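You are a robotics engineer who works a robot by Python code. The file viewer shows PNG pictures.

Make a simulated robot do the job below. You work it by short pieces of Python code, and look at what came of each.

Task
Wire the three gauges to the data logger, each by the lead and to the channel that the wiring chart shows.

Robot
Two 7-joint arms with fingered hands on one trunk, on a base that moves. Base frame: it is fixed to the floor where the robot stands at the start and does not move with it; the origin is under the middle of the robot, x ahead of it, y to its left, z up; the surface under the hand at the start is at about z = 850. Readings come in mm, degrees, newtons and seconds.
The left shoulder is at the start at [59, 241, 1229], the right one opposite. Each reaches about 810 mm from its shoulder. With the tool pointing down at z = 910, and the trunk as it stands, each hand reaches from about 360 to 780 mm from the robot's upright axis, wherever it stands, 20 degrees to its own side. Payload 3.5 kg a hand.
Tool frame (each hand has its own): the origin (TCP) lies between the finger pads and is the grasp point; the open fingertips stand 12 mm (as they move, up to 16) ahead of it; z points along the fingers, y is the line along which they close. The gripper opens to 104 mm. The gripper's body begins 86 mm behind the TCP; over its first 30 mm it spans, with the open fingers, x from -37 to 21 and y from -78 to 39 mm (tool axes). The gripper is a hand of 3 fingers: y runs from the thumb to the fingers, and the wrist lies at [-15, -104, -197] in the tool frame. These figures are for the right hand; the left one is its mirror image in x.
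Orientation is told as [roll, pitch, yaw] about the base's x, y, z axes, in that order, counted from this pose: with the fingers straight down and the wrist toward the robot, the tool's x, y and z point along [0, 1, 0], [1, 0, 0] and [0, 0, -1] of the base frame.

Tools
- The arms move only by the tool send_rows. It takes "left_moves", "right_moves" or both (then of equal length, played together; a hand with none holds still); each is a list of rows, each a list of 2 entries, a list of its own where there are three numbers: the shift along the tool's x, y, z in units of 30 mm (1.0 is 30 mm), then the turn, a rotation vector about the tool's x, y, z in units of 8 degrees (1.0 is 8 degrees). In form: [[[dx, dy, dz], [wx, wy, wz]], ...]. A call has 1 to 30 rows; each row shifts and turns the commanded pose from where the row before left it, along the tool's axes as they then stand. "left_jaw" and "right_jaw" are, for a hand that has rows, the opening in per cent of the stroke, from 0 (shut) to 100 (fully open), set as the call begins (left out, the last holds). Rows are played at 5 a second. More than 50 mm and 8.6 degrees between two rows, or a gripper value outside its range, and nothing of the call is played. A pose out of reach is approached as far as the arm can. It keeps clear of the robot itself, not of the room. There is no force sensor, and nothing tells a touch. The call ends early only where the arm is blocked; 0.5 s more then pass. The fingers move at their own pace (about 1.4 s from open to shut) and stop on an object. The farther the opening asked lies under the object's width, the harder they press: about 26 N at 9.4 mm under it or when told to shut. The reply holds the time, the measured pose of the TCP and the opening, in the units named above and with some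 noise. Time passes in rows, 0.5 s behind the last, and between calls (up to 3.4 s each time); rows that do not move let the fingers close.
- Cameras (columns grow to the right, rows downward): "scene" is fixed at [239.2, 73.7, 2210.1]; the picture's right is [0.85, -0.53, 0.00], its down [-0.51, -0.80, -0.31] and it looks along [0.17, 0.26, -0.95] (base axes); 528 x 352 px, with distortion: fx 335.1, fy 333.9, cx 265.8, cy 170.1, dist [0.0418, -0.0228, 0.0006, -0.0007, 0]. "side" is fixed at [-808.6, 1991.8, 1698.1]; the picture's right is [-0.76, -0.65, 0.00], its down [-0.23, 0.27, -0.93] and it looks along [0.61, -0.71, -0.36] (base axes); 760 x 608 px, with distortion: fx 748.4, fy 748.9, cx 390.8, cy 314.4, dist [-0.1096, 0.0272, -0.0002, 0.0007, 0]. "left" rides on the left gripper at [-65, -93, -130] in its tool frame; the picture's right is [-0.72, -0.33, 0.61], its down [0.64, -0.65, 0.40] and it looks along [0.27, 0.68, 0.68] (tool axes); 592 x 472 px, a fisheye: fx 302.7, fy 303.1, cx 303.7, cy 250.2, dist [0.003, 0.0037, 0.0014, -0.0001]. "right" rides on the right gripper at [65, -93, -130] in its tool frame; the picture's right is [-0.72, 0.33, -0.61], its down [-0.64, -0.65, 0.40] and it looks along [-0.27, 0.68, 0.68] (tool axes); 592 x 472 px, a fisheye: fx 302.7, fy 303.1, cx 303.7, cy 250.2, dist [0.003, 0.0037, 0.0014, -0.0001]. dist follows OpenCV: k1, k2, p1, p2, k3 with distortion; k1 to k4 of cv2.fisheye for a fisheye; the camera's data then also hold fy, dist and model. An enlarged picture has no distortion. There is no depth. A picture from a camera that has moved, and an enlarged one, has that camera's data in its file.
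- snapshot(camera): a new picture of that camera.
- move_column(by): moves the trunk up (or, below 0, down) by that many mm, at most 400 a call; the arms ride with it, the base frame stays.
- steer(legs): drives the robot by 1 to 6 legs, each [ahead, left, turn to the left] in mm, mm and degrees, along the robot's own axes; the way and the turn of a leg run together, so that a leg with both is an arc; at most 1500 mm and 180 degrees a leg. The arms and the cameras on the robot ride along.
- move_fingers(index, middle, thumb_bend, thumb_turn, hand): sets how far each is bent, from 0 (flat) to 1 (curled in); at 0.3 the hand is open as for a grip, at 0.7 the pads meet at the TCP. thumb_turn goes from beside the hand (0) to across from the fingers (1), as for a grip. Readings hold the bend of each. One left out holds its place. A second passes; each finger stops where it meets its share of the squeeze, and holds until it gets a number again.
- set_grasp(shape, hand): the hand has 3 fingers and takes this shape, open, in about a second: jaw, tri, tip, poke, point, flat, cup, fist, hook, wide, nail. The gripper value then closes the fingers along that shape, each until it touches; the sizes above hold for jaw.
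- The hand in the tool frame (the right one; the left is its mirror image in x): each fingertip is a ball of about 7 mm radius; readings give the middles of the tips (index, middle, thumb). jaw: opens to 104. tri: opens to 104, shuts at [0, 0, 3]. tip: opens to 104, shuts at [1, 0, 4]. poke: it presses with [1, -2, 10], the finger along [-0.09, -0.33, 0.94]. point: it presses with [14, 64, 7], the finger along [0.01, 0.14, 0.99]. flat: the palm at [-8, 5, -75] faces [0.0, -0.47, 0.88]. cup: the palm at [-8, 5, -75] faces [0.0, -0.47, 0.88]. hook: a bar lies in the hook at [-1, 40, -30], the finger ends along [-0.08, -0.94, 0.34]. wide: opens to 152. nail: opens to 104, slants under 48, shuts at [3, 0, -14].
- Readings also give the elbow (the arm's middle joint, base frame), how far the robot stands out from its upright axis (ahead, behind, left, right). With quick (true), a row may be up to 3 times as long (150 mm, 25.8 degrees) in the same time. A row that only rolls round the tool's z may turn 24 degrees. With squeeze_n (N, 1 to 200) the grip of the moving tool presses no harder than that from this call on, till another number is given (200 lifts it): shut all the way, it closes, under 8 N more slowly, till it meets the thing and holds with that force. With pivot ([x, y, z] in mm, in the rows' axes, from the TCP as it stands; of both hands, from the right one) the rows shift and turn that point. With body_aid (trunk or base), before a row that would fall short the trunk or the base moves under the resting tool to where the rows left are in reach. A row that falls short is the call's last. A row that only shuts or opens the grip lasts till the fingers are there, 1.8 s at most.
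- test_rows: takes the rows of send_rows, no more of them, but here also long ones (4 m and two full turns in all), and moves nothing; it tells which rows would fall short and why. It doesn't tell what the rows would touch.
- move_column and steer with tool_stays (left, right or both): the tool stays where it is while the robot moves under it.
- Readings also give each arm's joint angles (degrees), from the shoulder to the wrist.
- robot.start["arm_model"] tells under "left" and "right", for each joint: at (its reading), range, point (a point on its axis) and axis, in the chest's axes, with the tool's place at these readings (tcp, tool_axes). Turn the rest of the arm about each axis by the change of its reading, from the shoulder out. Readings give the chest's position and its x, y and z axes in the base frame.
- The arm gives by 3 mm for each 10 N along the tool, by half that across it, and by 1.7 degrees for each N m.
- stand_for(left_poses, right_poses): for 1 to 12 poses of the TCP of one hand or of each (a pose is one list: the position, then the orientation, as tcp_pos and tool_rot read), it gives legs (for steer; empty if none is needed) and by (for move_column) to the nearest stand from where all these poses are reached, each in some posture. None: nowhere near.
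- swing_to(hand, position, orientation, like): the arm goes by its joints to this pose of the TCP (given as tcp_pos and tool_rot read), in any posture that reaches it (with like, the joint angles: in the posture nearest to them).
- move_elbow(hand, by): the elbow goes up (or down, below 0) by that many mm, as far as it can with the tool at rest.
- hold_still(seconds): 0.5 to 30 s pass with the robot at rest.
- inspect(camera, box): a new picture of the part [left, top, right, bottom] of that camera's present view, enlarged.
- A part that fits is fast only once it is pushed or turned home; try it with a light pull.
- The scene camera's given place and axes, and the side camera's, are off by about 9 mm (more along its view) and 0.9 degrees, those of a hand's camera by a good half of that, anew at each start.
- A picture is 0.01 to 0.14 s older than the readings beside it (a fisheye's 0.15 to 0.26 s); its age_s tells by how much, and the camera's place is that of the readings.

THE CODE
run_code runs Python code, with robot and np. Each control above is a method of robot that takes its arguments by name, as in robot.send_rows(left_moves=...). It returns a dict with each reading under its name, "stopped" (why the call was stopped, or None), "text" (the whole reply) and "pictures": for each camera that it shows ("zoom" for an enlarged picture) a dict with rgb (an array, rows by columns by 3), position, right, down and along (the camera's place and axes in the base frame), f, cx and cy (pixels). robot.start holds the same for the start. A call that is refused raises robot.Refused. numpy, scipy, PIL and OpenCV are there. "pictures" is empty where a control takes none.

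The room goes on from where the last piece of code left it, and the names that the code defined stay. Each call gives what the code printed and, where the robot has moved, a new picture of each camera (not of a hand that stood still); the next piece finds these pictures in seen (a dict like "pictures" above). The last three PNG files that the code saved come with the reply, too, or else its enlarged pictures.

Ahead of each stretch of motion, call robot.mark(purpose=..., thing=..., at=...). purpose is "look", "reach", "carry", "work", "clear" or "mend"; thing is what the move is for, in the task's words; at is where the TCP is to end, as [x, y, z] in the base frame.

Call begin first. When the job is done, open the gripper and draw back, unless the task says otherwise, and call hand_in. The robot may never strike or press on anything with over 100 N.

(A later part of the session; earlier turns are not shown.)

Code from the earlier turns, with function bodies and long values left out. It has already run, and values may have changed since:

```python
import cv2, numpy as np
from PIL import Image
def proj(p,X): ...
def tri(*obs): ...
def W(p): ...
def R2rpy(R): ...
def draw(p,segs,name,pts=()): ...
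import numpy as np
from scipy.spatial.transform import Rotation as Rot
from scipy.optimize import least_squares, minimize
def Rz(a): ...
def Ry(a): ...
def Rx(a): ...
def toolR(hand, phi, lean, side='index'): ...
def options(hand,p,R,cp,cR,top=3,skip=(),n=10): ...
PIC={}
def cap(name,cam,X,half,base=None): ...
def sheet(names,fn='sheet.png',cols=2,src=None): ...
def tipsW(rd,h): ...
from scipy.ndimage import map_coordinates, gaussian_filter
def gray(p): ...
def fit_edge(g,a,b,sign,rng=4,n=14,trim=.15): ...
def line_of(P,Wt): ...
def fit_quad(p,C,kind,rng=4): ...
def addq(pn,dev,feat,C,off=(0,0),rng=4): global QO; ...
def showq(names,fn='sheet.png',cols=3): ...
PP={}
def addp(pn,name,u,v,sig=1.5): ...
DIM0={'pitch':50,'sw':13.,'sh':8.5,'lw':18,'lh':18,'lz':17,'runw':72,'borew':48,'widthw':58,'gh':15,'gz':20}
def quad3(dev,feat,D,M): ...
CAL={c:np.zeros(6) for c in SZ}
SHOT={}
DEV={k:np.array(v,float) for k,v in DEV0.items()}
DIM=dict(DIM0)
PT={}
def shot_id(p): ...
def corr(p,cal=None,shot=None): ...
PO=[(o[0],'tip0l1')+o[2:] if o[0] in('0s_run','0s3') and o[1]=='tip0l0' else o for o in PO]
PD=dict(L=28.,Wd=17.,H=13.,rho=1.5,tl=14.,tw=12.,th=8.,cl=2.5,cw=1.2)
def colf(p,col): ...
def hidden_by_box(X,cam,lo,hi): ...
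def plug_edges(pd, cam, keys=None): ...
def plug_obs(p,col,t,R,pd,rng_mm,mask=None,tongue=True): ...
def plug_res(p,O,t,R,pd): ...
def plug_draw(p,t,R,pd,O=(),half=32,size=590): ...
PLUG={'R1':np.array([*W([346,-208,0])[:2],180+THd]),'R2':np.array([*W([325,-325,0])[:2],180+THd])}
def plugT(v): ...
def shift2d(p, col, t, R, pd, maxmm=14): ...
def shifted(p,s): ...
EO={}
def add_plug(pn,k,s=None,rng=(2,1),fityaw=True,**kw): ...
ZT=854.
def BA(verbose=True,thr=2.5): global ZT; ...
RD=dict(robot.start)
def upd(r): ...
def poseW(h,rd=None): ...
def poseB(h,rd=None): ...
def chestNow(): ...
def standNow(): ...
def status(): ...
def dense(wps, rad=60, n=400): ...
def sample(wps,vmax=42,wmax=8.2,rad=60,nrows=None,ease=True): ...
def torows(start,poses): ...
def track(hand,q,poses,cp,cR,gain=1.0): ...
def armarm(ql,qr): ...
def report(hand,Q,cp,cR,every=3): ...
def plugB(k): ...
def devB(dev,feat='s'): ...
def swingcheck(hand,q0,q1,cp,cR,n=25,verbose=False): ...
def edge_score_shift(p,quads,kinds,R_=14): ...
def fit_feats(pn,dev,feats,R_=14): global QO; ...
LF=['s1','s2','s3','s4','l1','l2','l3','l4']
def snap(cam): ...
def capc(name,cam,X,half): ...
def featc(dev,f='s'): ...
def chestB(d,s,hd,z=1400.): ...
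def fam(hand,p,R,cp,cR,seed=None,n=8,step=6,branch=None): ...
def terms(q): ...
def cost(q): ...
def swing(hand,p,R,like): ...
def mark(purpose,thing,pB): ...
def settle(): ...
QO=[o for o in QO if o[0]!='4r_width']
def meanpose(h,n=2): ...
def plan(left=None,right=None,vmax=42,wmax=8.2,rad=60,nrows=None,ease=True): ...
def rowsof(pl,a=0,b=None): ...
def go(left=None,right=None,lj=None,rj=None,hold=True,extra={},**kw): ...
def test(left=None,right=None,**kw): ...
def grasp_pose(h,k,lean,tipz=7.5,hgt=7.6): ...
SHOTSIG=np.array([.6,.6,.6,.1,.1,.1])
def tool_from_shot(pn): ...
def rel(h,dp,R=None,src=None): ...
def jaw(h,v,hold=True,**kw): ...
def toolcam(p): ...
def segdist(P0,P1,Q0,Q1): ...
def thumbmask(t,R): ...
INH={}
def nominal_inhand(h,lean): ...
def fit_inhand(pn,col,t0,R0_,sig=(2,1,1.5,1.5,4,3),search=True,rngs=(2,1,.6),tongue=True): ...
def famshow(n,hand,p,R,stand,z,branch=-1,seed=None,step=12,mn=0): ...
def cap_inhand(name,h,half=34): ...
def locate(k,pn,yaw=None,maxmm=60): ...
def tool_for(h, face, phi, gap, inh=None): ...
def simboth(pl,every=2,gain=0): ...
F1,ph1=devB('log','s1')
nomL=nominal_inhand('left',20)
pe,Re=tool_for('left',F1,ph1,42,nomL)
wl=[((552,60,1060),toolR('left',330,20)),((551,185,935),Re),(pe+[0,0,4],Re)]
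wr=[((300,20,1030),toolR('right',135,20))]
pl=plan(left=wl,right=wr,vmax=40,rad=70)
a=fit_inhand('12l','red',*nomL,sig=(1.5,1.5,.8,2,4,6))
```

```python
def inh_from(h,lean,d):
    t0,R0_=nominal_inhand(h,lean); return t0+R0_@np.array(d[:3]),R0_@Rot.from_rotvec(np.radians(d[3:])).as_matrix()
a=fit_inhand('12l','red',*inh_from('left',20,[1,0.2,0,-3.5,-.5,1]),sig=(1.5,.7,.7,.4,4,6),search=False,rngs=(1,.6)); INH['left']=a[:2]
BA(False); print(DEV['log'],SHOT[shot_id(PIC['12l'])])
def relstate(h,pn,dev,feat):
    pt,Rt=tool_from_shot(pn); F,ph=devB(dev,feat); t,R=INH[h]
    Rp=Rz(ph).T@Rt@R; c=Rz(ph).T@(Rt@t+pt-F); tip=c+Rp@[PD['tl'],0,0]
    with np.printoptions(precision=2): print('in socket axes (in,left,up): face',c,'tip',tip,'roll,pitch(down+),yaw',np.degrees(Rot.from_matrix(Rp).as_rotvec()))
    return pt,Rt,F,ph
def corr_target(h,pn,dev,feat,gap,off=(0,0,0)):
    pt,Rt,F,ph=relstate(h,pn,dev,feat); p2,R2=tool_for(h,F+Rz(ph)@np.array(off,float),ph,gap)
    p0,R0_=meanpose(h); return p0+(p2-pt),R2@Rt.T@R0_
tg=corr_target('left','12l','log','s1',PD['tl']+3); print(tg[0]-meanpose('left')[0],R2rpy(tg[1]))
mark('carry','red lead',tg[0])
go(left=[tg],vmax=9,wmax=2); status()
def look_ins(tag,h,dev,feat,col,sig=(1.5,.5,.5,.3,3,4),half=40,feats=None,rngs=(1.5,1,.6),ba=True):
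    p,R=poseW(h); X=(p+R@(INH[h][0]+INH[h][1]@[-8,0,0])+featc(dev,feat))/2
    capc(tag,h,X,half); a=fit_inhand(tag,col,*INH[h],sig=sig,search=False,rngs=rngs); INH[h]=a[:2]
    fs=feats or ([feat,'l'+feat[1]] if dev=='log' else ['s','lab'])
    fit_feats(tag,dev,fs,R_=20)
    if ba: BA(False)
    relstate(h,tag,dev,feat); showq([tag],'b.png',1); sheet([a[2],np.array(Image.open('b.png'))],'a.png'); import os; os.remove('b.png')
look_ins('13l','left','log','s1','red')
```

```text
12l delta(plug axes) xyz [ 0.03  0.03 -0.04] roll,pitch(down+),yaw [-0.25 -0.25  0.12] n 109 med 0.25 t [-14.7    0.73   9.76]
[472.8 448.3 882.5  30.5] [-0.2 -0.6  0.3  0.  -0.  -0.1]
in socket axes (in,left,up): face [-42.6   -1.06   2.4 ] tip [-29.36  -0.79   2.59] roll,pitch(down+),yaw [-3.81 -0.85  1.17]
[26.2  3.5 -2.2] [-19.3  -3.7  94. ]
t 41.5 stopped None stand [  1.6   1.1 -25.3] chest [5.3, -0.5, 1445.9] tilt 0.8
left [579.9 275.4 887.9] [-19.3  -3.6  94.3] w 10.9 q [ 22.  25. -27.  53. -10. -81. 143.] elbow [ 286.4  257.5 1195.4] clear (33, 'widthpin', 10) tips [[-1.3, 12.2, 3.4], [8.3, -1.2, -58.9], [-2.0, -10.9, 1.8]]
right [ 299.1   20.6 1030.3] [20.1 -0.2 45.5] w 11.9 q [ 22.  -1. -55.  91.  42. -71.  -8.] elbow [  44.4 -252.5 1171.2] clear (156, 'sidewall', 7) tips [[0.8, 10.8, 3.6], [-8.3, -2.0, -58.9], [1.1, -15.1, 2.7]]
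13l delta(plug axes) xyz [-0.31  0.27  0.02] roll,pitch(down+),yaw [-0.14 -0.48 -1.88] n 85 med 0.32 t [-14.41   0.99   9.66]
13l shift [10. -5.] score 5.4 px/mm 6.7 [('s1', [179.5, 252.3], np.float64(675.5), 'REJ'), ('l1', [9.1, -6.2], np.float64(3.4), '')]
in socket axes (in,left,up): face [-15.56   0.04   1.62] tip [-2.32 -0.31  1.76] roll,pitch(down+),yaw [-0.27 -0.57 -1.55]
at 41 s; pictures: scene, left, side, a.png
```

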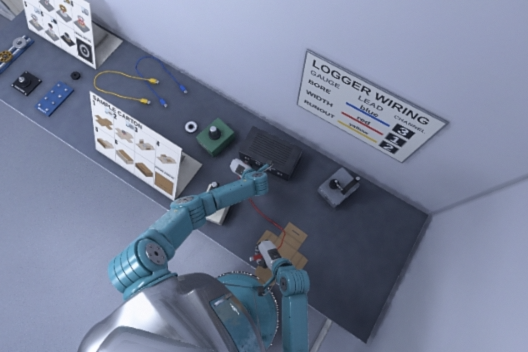

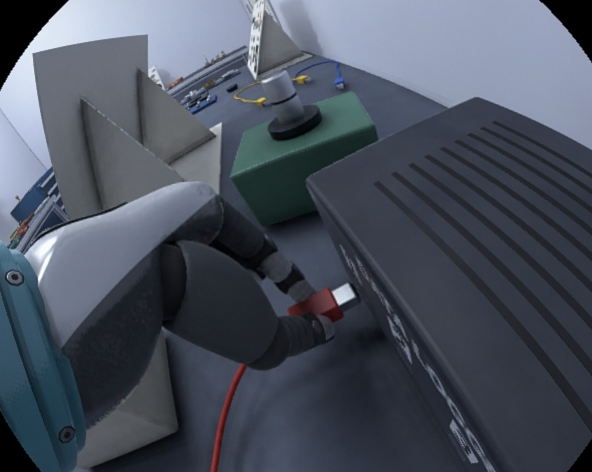

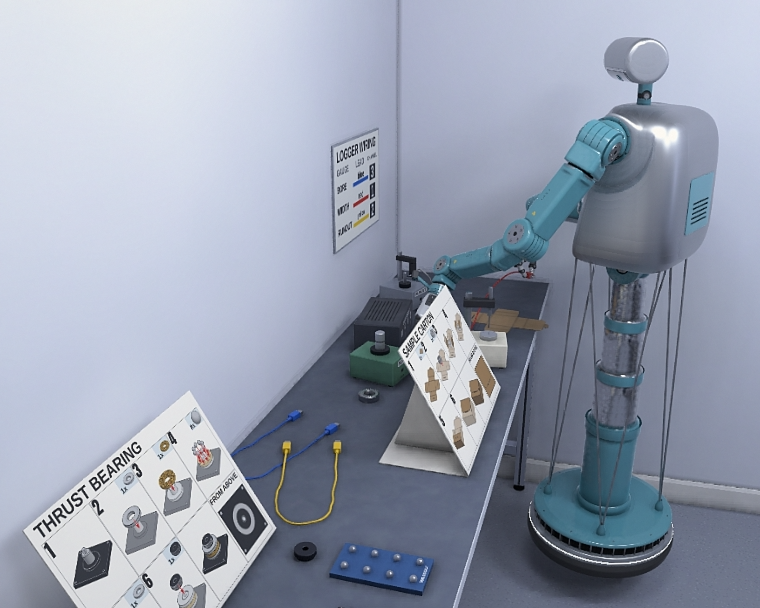

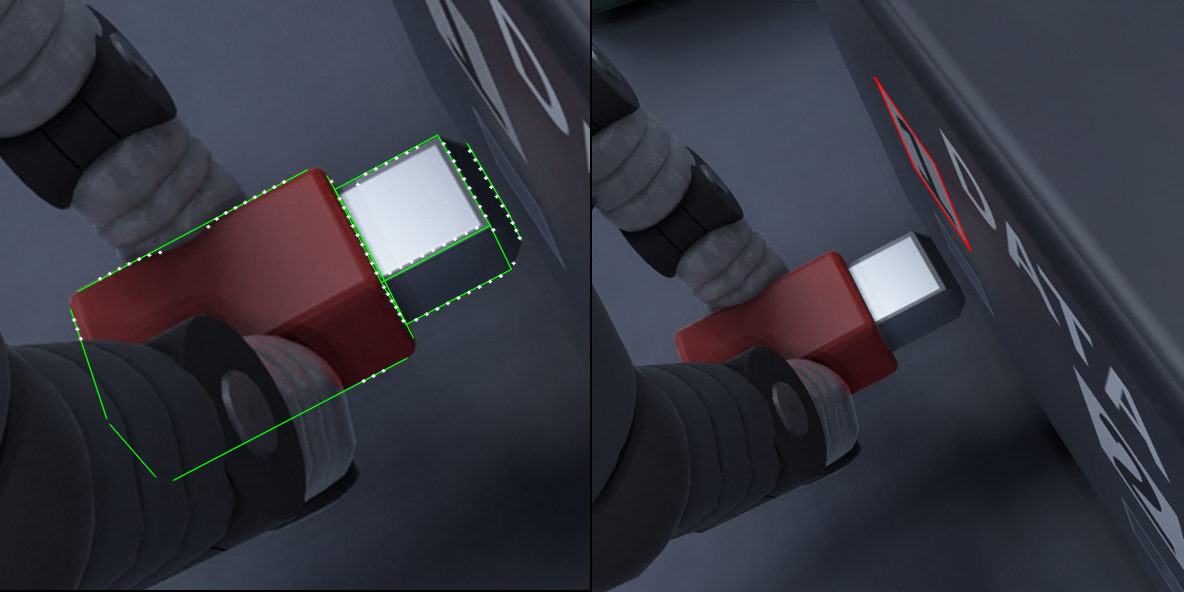

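```python
QE={}
DIM0.update(rw=13.3,rh=9.2); DIM.update(rw=13.3,rh=9.2)
def quadE(dev,feat,D,M):
    return quad3(dev,feat,D,{**M,'sw':M['rw'],'sh':M['rh']} if dev[:3]=='log' else M)
def edge_pts(p,dev,feat,s,rng):
    g=gaussian_filter(gray(p),.6); C=proj(p,quadE(dev,feat,DEV,DIM))+s; out=[]
    area=abs(cv2.contourArea(C.astype(np.float32)))
    for i in range(4):
        a,b=C[i],C[(i+1)%4]; L=np.linalg.norm(b-a); t=(b-a)/L; nn=np.array([t[1],-t[0]]); nn*=np.sign(nn@((a+b)/2-C.mean(0)))
        r_=min(rng,max(1.5,.45*area/L)); offs=np.arange(-r_,r_+.01,.25)
        for s_ in np.linspace(.15,.85,10):
            c=a+(b-a)*s_
            if not(4<c[0]<g.shape[1]-4 and 4<c[1]<g.shape[0]-4): continue
            q=c+offs[:,None]*nn; v=sum(map_coordinates(g,[(q+k*t)[:,1],(q+k*t)[:,0]],order=1,mode='nearest') for k in(-2,-1,0,1,2))/5
            if feat[0]=='s' and dev[:3]=='log': d=v-np.linspace(v[0],v[-1],len(v)); th=3
            else: d=np.gradient(v)*4*(1 if feat[0]=='s' else -1); th=4
            k=int(d.argmax())
            if d[k]<th or k in(0,len(d)-1): continue
            lo,hi=max(k-4,0),min(k+5,len(d)); w=np.maximum(d[lo:hi]-.5*d[k],0); out.append((i,c+nn*(offs[lo:hi]@w/w.sum())))
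    return out
def qe_res(p,dev,feat,O,D,M):
    C=proj(p,quadE(dev,feat,D,M)); t=np.roll(C,-1,0)-C; t/=np.linalg.norm(t,axis=1)[:,None]; n=np.stack([t[:,1],-t[:,0]],1)
    i=np.array([o[0] for o in O]); P=np.array([o[1] for o in O]); return ((P-C[i])*n[i]).sum(1)
def fit_edges(pn,dev,feats,R_=16):
    p=corr(PIC[pn]); H_,W_=p['rgb'].shape[:2]
    Qs={f:proj(p,quad3(dev,f,DEV,DIM)) for f in feats}; Qs={f:C for f,C in Qs.items() if (C.mean(0)>15).all() and (C.mean(0)<np.array([W_,H_])-15).all()}
    if not Qs: print(pn,'nothing in view'); return
    s0_,sc_=edge_score_shift(p,list(Qs.values()),['dark' if f[0]=='s' else 'light' for f in Qs],R_) if R_ else (np.zeros(2),0); out=[]
    for f in Qs:
        s=s0_.copy(); QE.pop((pn,dev,f),None)
        for rng in(4,2.5):
            O=edge_pts(p,dev,f,s,rng)
            if len(O)<10: break
            s=least_squares(lambda x:np.r_[qe_res(shifted(p,x),dev,f,O,DEV,DIM),(x-s0_)/10],s,loss='cauchy',f_scale=.7).x
        if len(O)>=14:
            m=np.median(np.abs(qe_res(shifted(p,s),dev,f,O,DEV,DIM))); out.append((f,np.round(s,1).tolist(),len(O),round(float(m),2)))
            if m<1: QE[(pn,dev,f)]=O
    print(pn,'shift',s0_,round(float(sc_),1),out)
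def drawq(pn):
    p=corr(PIC[pn]); im=p['rgb'].copy(); im=np.clip(255*(im/255.)**.75,0,255).astype(np.uint8)
    for (n,dev,f),O in QE.items():
        if n==pn:
            cv2.polylines(im,[np.round(proj(p,quadE(dev,f,DEV,DIM))*16).astype(np.int32)],True,(0,255,0),1,cv2.LINE_AA,4)
            for o in O: cv2.circle(im,tuple(np.round(o[1]*16).astype(int)),16,(255,0,0),-1,cv2.LINE_AA,4)
    return im
import inspect as _i
def BA(verbose=True):
    global ZT
    shots=sorted({shot_id(PIC[o[0]]) for o in QO+PO+list(EO)+list(QE)}-{None}); pts=sorted({o[1] for o in PO}); devs=sorted(DEV); dims=sorted(DIM); cams=sorted(CAL)
    pls=sorted({k for _,k in EO})
    for n in pts:
        if n not in PT: PT[n]=PP[n][0].copy() if n in PP else tri(*[(corr(PIC[o[0]]),o[2],o[3]) for o in PO if o[1]==n])[0]
    blocks=[(cams,6),(shots,6),(devs,4),(dims,1),(pts,3),(pls,3),(['zt'],1)]
    x0=np.concatenate([CAL[c] for c in cams]+[SHOT.get(s,np.zeros(6)) for s in shots]+[DEV[d] for d in devs]+[[DIM[d] for d in dims]]+[PT[n] for n in pts]+[PLUG[k] for k in pls]+[[ZT]])
    IX=[]; i=0
    for keys,n in blocks:
        IX.append({k:np.arange(i+j*n,i+j*n+n) for j,k in enumerate(keys)}); i+=n*len(keys)
    iC,iS,iD,iM,iP,iL,iZ=IX; aM=np.concatenate(list(iM.values()))
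    def cam_(pn,x):
        p=PIC[pn]; s=shot_id(p); return corr(p,{p['cam']:x[iC[p['cam']]]},{s:x[iS[s]]} if s else {})
    def cidx(pn):
        p=PIC[pn]; s=shot_id(p); return np.r_[iC[p['cam']],iS[s]] if s else iC[p['cam']]
    T=[]
    for pn in sorted({o[0] for o in QO}):
        os_=[o for o in QO if o[0]==pn]
        def f(x,pn=pn,os_=os_):
            D={d:x[iD[d]] for d in devs}; M=dict(zip(dims,x[aM]))
            return (proj(cam_(pn,x),np.concatenate([quad3(o[1],o[2],D,M) for o in os_]))-np.concatenate([o[3] for o in os_])).ravel()/1.2
        T.append(((pn,'quads'),f,np.r_[cidx(pn),np.concatenate([iD[d] for d in {o[1] for o in os_}]),aM],True))
    for pn in sorted({o[0] for o in QE}):
        os_=[(k,O) for k,O in QE.items() if k[0]==pn]
        def f(x,pn=pn,os_=os_):
            D={d:x[iD[d]] for d in devs}; M=dict(zip(dims,x[aM])); c=cam_(pn,x)
            return np.concatenate([qe_res(c,k[1],k[2],O,D,M) for k,O in os_])/.9
        T.append(((pn,'edges'),f,np.r_[cidx(pn),np.concatenate([iD[d] for d in {k[1] for k,O in os_}]),aM],True))
    for pn,n,u,v,sg in PO:
        T.append(((pn,n),lambda x,pn=pn,n=n,u=u,v=v,sg=sg:(proj(cam_(pn,x),x[iP[n]])-(u,v))/sg,np.r_[cidx(pn),iP[n]],True))
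    for (pn,k),O in EO.items():
        def f(x,pn=pn,k=k,O=O):
            v=x[iL[k]]; return plug_res(cam_(pn,x),O,np.array([v[0],v[1],x[iZ['zt']][0]+PD['H']/2]),Rz(v[2]),PD)/2.
        T.append(((pn,k),f,np.r_[cidx(pn),iL[k],iZ['zt']],True))
    mu=x0.copy(); sg=np.full(len(x0),100.)
    for c in cams: mu[iC[c]]=0; sg[iC[c]]=[5,5,8,.55,.55,.55] if c in('scene','side') else [3,3,4,.33,.33,.33]
    for s in shots: mu[iS[s]]=0; sg[iS[s]]=SHOTSIG
    for d in dims: mu[iM[d]]=DIM0[d]; sg[iM[d]]=5
    for n in pts:
        if n in PP: mu[iP[n]],sg[iP[n]]=PP[n]
    mu[iZ['zt']]=850; sg[iZ['zt']]=5
    zi=np.array([iD[d][2] for d in devs]); T.append((('z',''),lambda x:np.diff(x[zi])/.2,zi,False))
    x=x0.copy()
    for it in range(12):
        Hh=np.diag(1/sg**2); g=(x-mu)/sg**2
        for nm,f,ix,rob in T:
            r=f(x)
            if len(r)==0: continue
            Jm=np.empty((len(r),len(ix)))
            for j,i in enumerate(ix):
                x[i]+=1e-3; Jm[:,j]=(f(x)-r)/1e-3; x[i]-=1e-3
            sc_=max(1.,2*np.median(np.abs(r))); w=1/(1+(r/sc_)**2) if rob else np.ones(len(r))
            Hh[np.ix_(ix,ix)]+=Jm.T@(Jm*w[:,None]); g[ix]+=Jm.T@(w*r)
        dx=-np.linalg.solve(Hh,g); x+=dx
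        if np.abs(dx).max()<.04: break
    sd_=np.sqrt(np.diag(np.linalg.inv(Hh)))
    for tgt,ix in((CAL,iC),(SHOT,iS),(DEV,iD),(PT,iP),(PLUG,iL)): tgt.update({k:x[i].copy() for k,i in ix.items()})
    DIM.update(dict(zip(dims,x[aM]))); ZT=float(x[iZ['zt']][0])
    big=[(nm,round(float(np.median(np.abs(f(x)))),1)) for nm,f,ix,rob in T if len(f(x)) and np.median(np.abs(f(x)))>1.3]
    if big: print('large res:',big)
    if verbose:
        with np.printoptions(precision=2):
            for c in cams: print(c,CAL[c],'+-',sd_[iC[c]])
            for d in devs: print(d,DEV[d],'+-',sd_[iD[d]])
            print({k:round(float(v),2) for k,v in DIM.items()},'ZT',round(ZT,2),'it',it)
            print('shot max',np.abs(np.array([x[i] for i in iS.values()])).max(0))
QO=[o for o in QO if o[0] not in('13l','12l_log')]
fit_edges('12l_log','log',LF)
for i in '123':
    capc('13l_'+i,'left',featc('log','s'+i),30); fit_edges('13l_'+i,'log',['s'+i,'l'+i],R_=25)
BA(); relstate('left','13l','log','s1'); relstate('left','12l','log','s1')
sheet([drawq('13l_'+i) for i in '123']+[drawq('12l_log')],'a.png',2)
```

```text
12l_log shift [0. 1.] 12.7 [('s1', [-0.3, -0.0], 40, 0.34), ('s2', [0.1, 0.9], 40, 0.46), ('l1', [0.6, -0.1], 40, 0.04), ('l2', [0.8, 0.1], 40, 0.13)]
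13l_1 shift [2. 3.] 6.4 [('s1', [-1.8, 1.1], 40, 0.04), ('l1', [0.4, 0.6], 40, 0.05)]
13l_2 shift [-1. -1.] 7.3 [('s2', [-0.2, 3.7], 40, 0.22), ('l2', [1.6, 3.1], 40, 0.12)]
13l_3 shift [4. 8.] 8.0 [('s3', [3.4, 9.4], 30, 0.09), ('l3', [3.4, 6.8], 40, 0.41)]
left [-0.35 -0.52  0.7   0.58 -0.15  0.11] +- [0.36 0.38 0.46 0.06 0.06 0.06]
right [-0.39  3.62  4.63 -0.07 -0.42 -0.07] +- [0.54 0.67 0.56 0.09 0.08 0.08]
scene [2.95 6.37 3.   0.15 0.29 0.54] +- [2.58 2.24 0.94 0.09 0.11 0.05]
side [-6.3   0.67 -9.9   0.29 -0.05  0.03] +- [1.7  1.37 1.75 0.04 0.04 0.05]
bore [313.52 657.35 882.28  12.76] +- [0.61 0.84 0.58 1.6 ]
log [473.13 448.43 882.28  30.43] +- [0.32 0.27 0.54 0.06]
run [617.8  201.   882.35   7.92] +- [0.34 0.3  0.56 0.14]
width [175.38 380.98 882.34  34.92] +- [0.49 0.52 0.59 1.58]
{'pitch': 50.03, 'sw': 12.81, 'sh': 8.74, 'lw': 18.05, 'lh': 18.97, 'lz': 24.22, 'runw': 72.06, 'borew': 48.0, 'widthw': 58.0, 'gh': 15.05, 'gz': 25.14, 'rw': 13.71, 'rh': 9.32} ZT 850.42 it 3
shot max [0.75 0.86 0.6  0.08 0.15 0.21]
in socket axes (in,left,up): face [-15.21   0.29   1.28] tip [-1.97 -0.05  1.48] roll,pitch(down+),yaw [-0.25 -0.82 -1.48]
in socket axes (in,left,up): face [-42.54  -1.16   2.6 ] tip [-29.3   -1.31   2.96] roll,pitch(down+),yaw [-4.01 -1.54 -0.71]
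at 41 s; pictures: a.png
```

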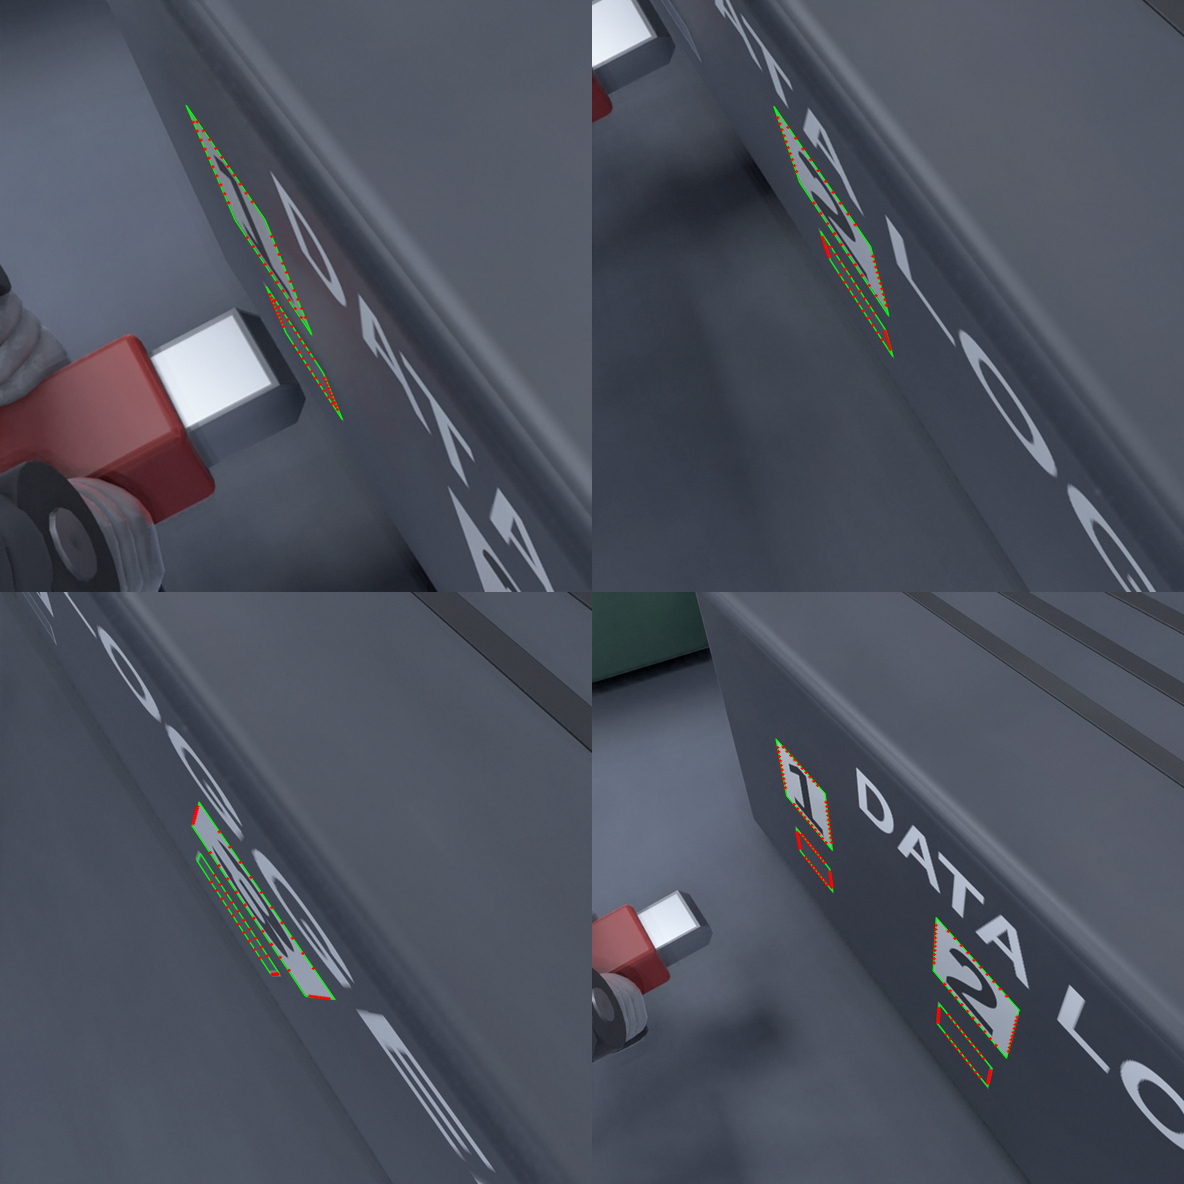

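```python
a=fit_inhand('13l','red',*inh_from('left',20,[.8,0.2,0,-3.5,-.5,0]),sig=(1.5,.6,.6,.4,4,6),search=False,rngs=(1.5,1,.6)); INH['left']=a[:2]
relstate('left','13l','log','s1')
b=fit_inhand('6l_R2','red',*nominal_inhand('left',20),sig=(2,1,1.5,.5,1,3))
print(tool_from_shot('13l')[0],meanpose('left')[0],tool_from_shot('12l')[0])
sheet([a[2],b[2]],'a.png')
```

```text
13l delta(plug axes) xyz [-0.42  0.51 -0.19] roll,pitch(down+),yaw [-0.25 -1.19 -0.95] n 83 med 0.28 t [-14.04   1.2    9.71]
in socket axes (in,left,up): face [-15.54   0.52   1.12] tip [-2.3   0.13  1.41] roll,pitch(down+),yaw [-0.13 -1.24 -1.68]
6l_R2 delta(plug axes) xyz [-0.36  0.75 -0.88] roll,pitch(down+),yaw [-0.43 -0.   -1.72] n 89 med 0.37 t [-13.11   1.25  10.08]
[580.8 274.4 887.8] [580.  275.5 887.9] [553.7 270.5 889. ]
at 41 s; pictures: a.png
```

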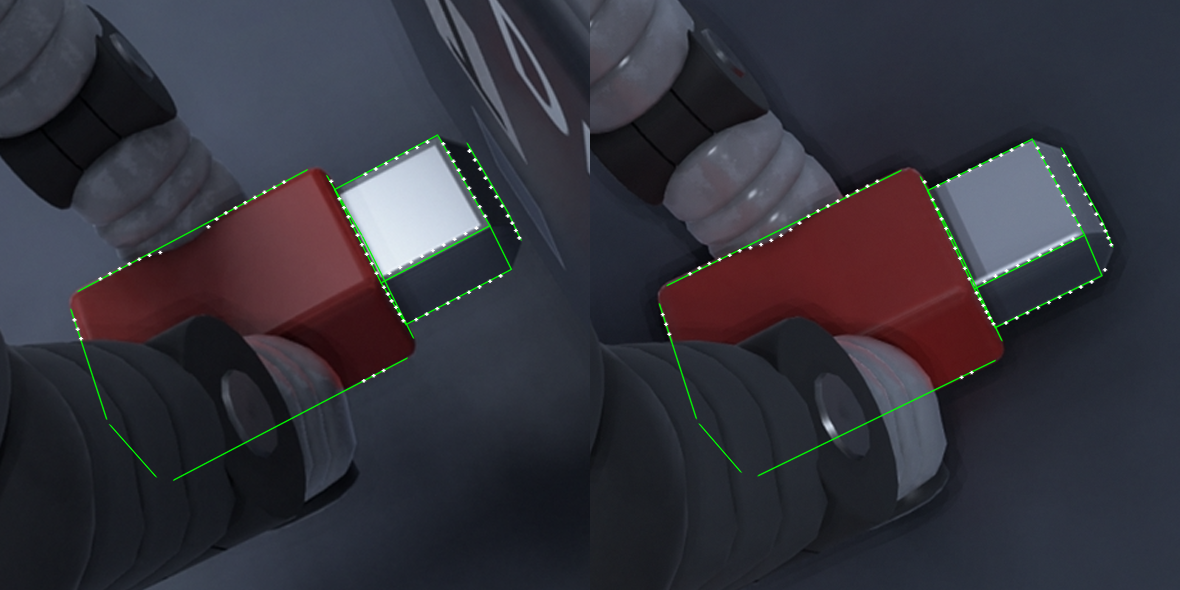

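```python
def push(h,ph,steps,hold=True,**kw):
    p0,R0_=meanpose(h); ps=[]; p=p0.copy()
    for s in steps: p=p+Rz(ph)@np.array(s,float); ps.append((p.copy(),R0_))
    r=upd(robot.send_rows(**{h+'_moves':torows((p0,R0_),ps)},**kw))
    if r['stopped']: print('STOPPED',r['stopped'])
    if hold: settle()
    print('moved',Rz(ph).T@(meanpose(h)[0]-p0),'tips',RD[h+'_fingertips'],'w',RD[h+'_gripper_width'])
mark('work','red lead',tool_for('left',F1,ph1,0)[0])
push('left',ph1,[(0.5,-0.2,-1.3),(1.5,0,0),(2.5,0,0),(2.5,0,0)])
def look_in(tag,h,dev,feat,col,half=34,tongue=False,sig=(3,1,1,.5,4,5),feats=None,fit=True):
    p,R=poseW(h); X=p+R@(INH[h][0]+INH[h][1]@[-2,0,6]); capc(tag,h,X,half)
    a=fit_inhand(tag,col,*INH[h],sig=sig,search=False,rngs=(2,1,.6),tongue=tongue); INH[h]=a[:2]
    relstate(h,tag,dev,feat); im=PIC[tag]['rgb']; im=np.clip(255*(im/255.)**.75,0,255).astype(np.uint8)
    sheet([a[2],im],'a.png')
look_in('14l','left','log','s1','red')
```

```text
moved [ 5.6 -0.  -1.9] tips [[-1.3, 12.2, 3.4], [8.3, -1.2, -58.9], [-0.1, -10.8, 2.3]] w 10.9
14l delta(plug axes) xyz [-0.61  0.16  0.07] roll,pitch(down+),yaw [ 0.   -2.34 -1.53] n 38 med 0.37 t [-13.48   1.38   9.46]
in socket axes (in,left,up): face [-10.52   0.16  -1.24] tip [ 2.68 -0.57 -0.49] roll,pitch(down+),yaw [-0.14 -3.26 -3.16]
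at 43 s; pictures: scene, left, side, a.png
```

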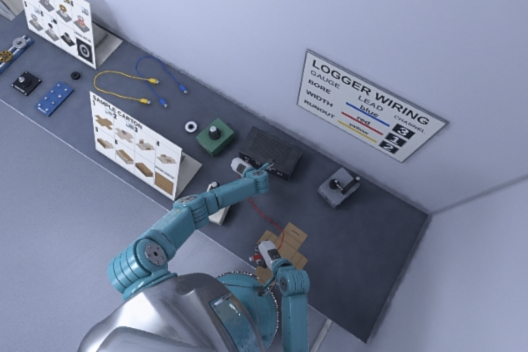

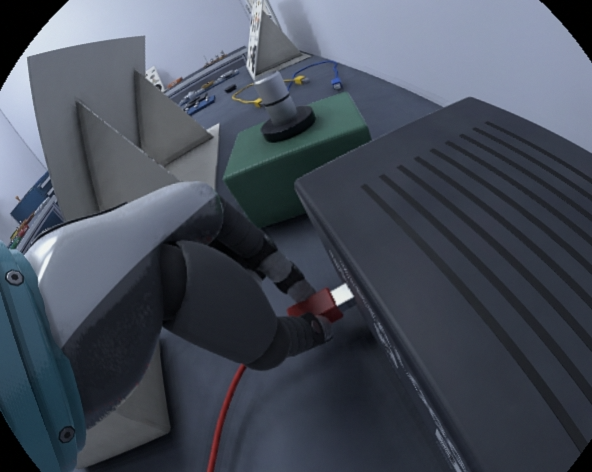

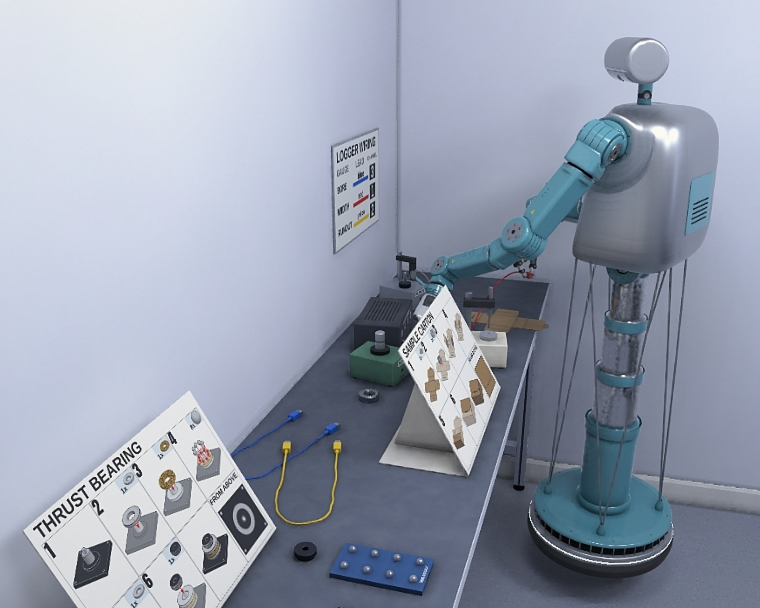

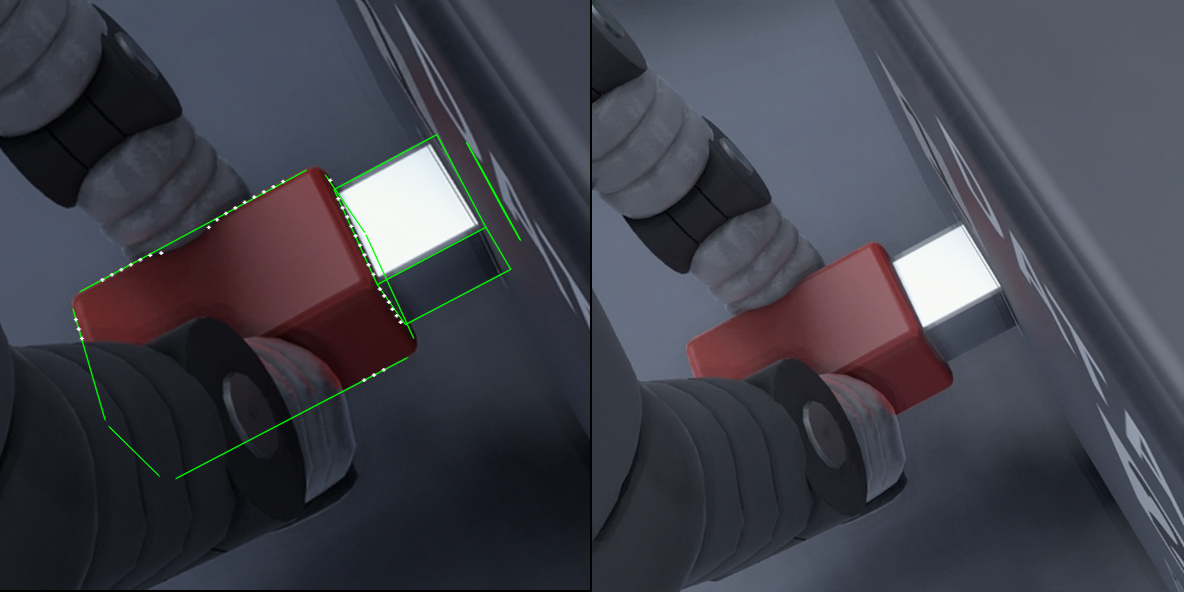

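```python
push('left',ph1,[(1.5,0,0.5),(2.5,0,0),(2.5,0,0),(2,0,0)])
look_in('15l','left','log','s1','red'); status()
capc('15s','side',featc('log','s1'),90); capc('15r','right',featc('log','s1'),80)
draw(corr(PIC['15s']),[(a_,b_) for f in('l2','l3','l4') for a_,b_ in zip(quad3('log',f,DEV,DIM),np.roll(quad3('log',f,DEV,DIM),1,0))],'b.png')
```

```text
moved [ 6.3  0.7 -0.5] tips [[0.3, 12.9, 4.3], [8.3, -1.2, -58.9], [1.8, -11.0, 1.9]] w 11.0
15l delta(plug axes) xyz [-1.82 -0.46 -0.49] roll,pitch(down+),yaw [-0.02  0.05 -4.25] n 35 med 0.36 t [-11.59   0.95   9.4 ]
in socket axes (in,left,up): face [-6.33  1.89 -0.94] tip [ 6.78  0.12 -0.29] roll,pitch(down+),yaw [-0.03 -2.82 -7.68]
t 44.6 stopped None stand [  1.6   1.1 -25.3] chest [3.4, 0.2, 1446.4] tilt 0.7
left [591.8 277.2 885.5] [-19.   -3.7  94.1] w 11.0 q [ 25.  24. -27.  47. -10. -78. 141.] elbow [ 301.2  252.2 1199.6] clear (33, 'logger', 23) tips [[0.3, 12.9, 4.3], [8.3, -1.2, -58.9], [1.8, -11.0, 1.9]]
right [ 296.1   21.1 1030.8] [20.  -0.2 45.5] w 11.5 q [ 22.  -1. -55.  91.  42. -71.  -8.] elbow [  44.4 -252.5 1171.2] clear (158, 'sidewall', 7) tips [[0.8, 10.8, 3.6], [-8.3, -2.0, -58.9], [0.9, -15.7, 2.4]]
at 45 s; pictures: scene, left, side, a.png, b.png
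```

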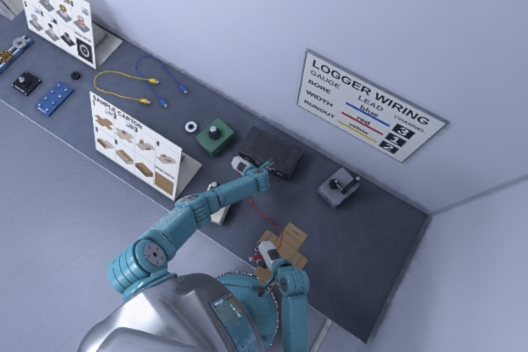

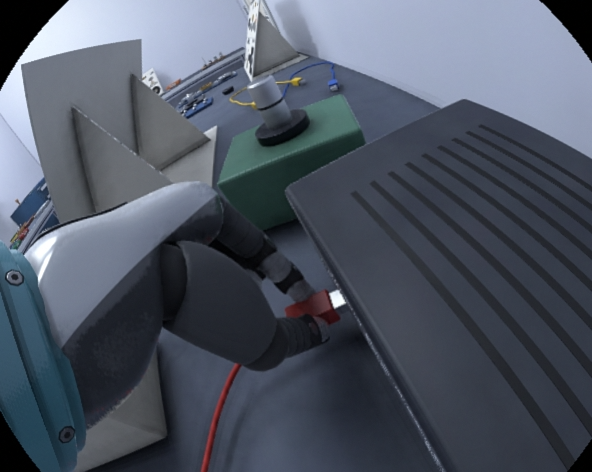

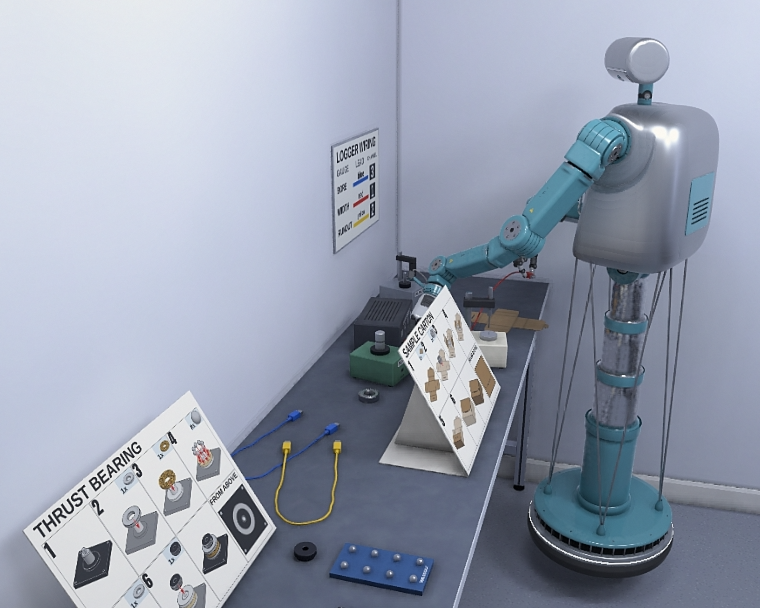

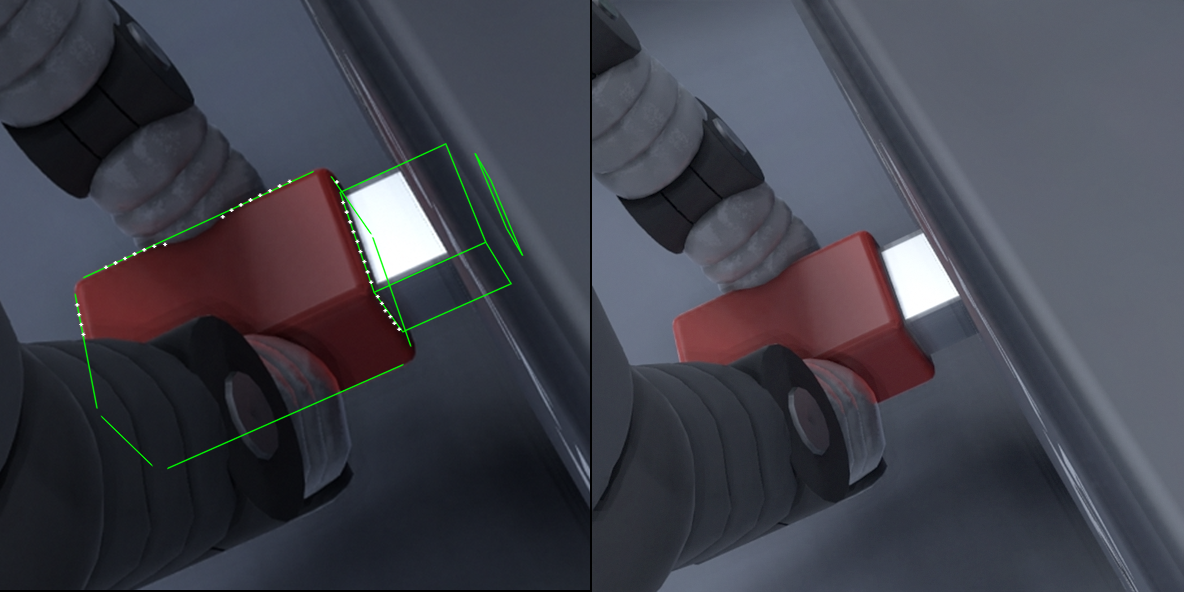

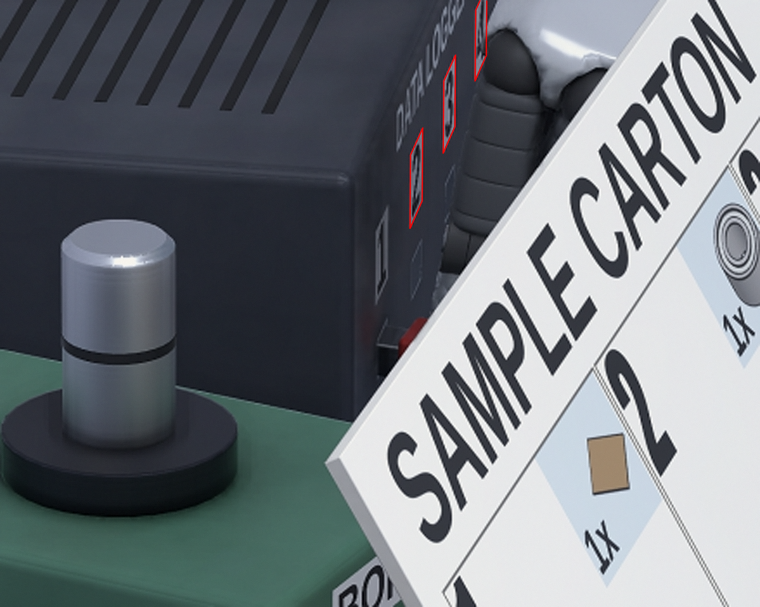

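```python
def push2(h,ph,steps,hold=True,**kw):
    # steps: (in,left,up,yaw[,pitch]) in the socket's axes, turning about the TCP
    p0,R0_=meanpose(h); ps=[]; p=p0.copy(); R=R0_.copy()
    for s in steps:
        p=p+Rz(ph)@np.array(s[:3],float); R=Rz(s[3])@Rz(ph)@Ry(s[4] if len(s)>4 else 0)@Rz(ph).T@R; ps.append((p.copy(),R.copy()))
    r=upd(robot.send_rows(**{h+'_moves':torows((p0,R0_),ps)},**kw))
    if r['stopped']: print('STOPPED',r['stopped'])
    if hold: settle()
    print('moved',Rz(ph).T@(meanpose(h)[0]-p0),'tips',RD[h+'_fingertips'],'w',RD[h+'_gripper_width'],'chest',RD['chest position'])
push2('left',ph1,[(0,-1.3,0.4,2.5),(1,-1.2,0.4,2.5),(2,0,0,0),(2,0,0,0)])
look_in('16l','left','log','s1','red')
```

```text
moved [ 2.6 -0.9  0.7] tips [[-0.2, 14.4, 4.8], [8.3, -1.2, -58.9], [1.6, -10.6, 2.3]] w 11.1 chest [3.6, -1.2, 1446.6]
16l delta(plug axes) xyz [-1.45  0.69 -0.17] roll,pitch(down+),yaw [ 0.02 -4.15 -3.82] n 31 med 0.54 t [-10.21   1.79   9.24]
in socket axes (in,left,up): face [-6.72  2.41 -1.42] tip [6.36 0.97 0.14] roll,pitch(down+),yaw [ 0.29 -6.81 -6.25]
at 46 s; pictures: scene, left, side, a.png
```

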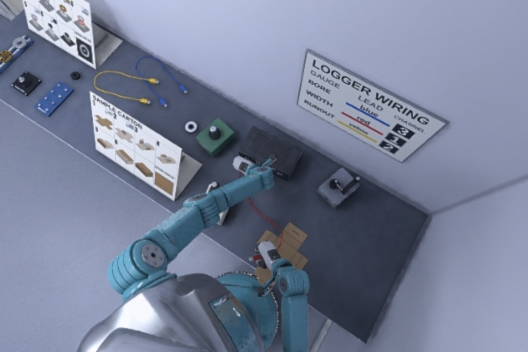

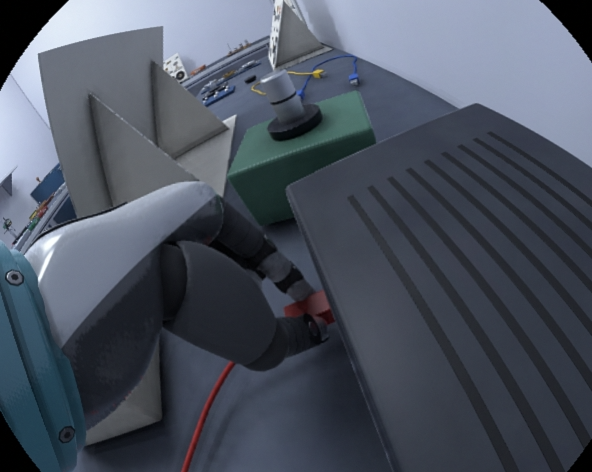

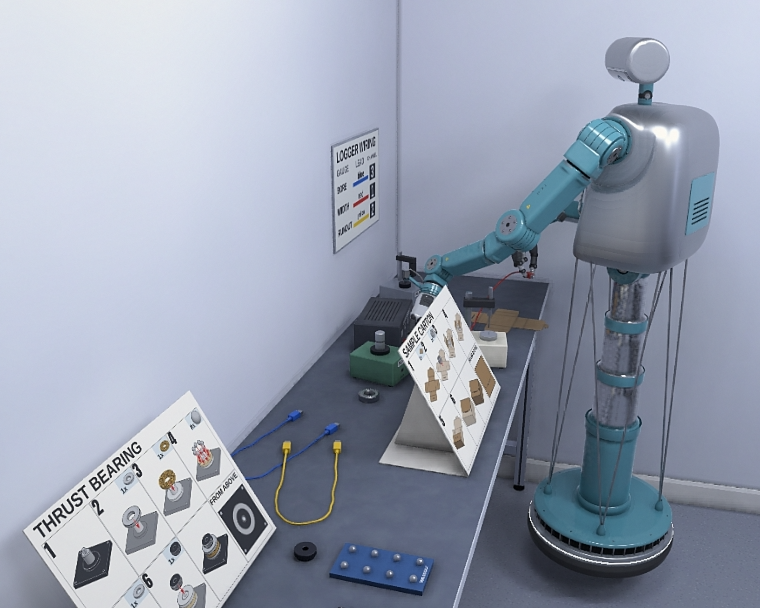

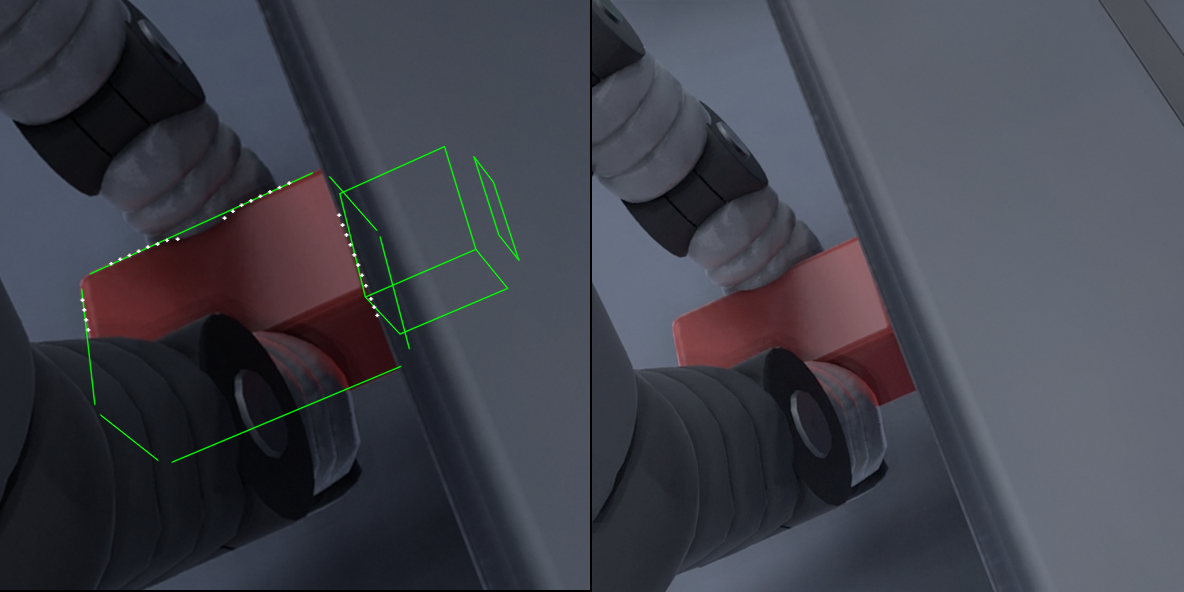

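```python
X=featc('log','s1')-[0,0,12]
capc('16s','side',X,40); capc('16r','right',X+W([-20,0,10]),45); capc('16c','scene',X,60)
def sockplug(dev,feat,gap):
    c=quad3(dev,feat,DEV,DIM).mean(0); R=Rz(DEV[dev][3]); return c-R@[gap,0,0],R
def bright(im,g=.7): return np.clip(255*(im/255.)**g,0,255).astype(np.uint8)
sheet([bright(plug_draw(corr(PIC[n]),*sockplug('log','s1',0),PD,half=36)) for n in('16s','16r','16c')],'a.png',3)
```

```text
at 46 s; pictures: a.png
```

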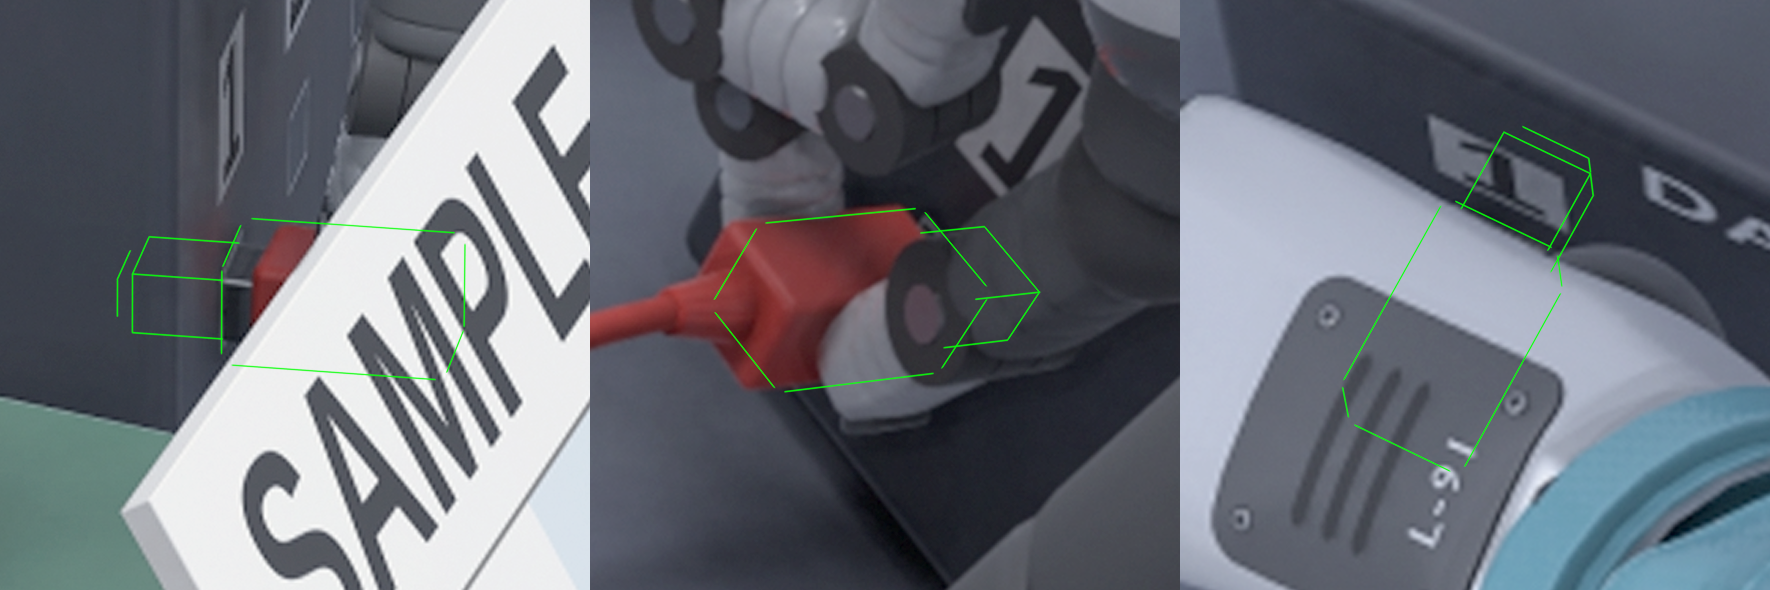

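```python
push2('left',ph1,[(1.5,-0.4,0.4,0),(1.5,0,0,0),(1.5,0,0,0),(1.0,0,0,0)])
capc('17s','side',X,40); capc('17r','right',X+W([-20,0,10]),45); capc('17l','left',X+W([-15,0,5]),34)
sheet([bright(plug_draw(corr(PIC[n]),*sockplug('log','s1',0),PD,half=36)) for n in('17s','17r','17l')],'a.png',3)
```

```text
moved [ 4.5 -2.9  0. ] tips [[-0.2, 14.4, 4.8], [8.3, -1.2, -58.9], [1.1, -11.1, 2.4]] w 11.1 chest [3.4, -1.3, 1446.6]
at 48 s; pictures: scene, left, side, a.png
```

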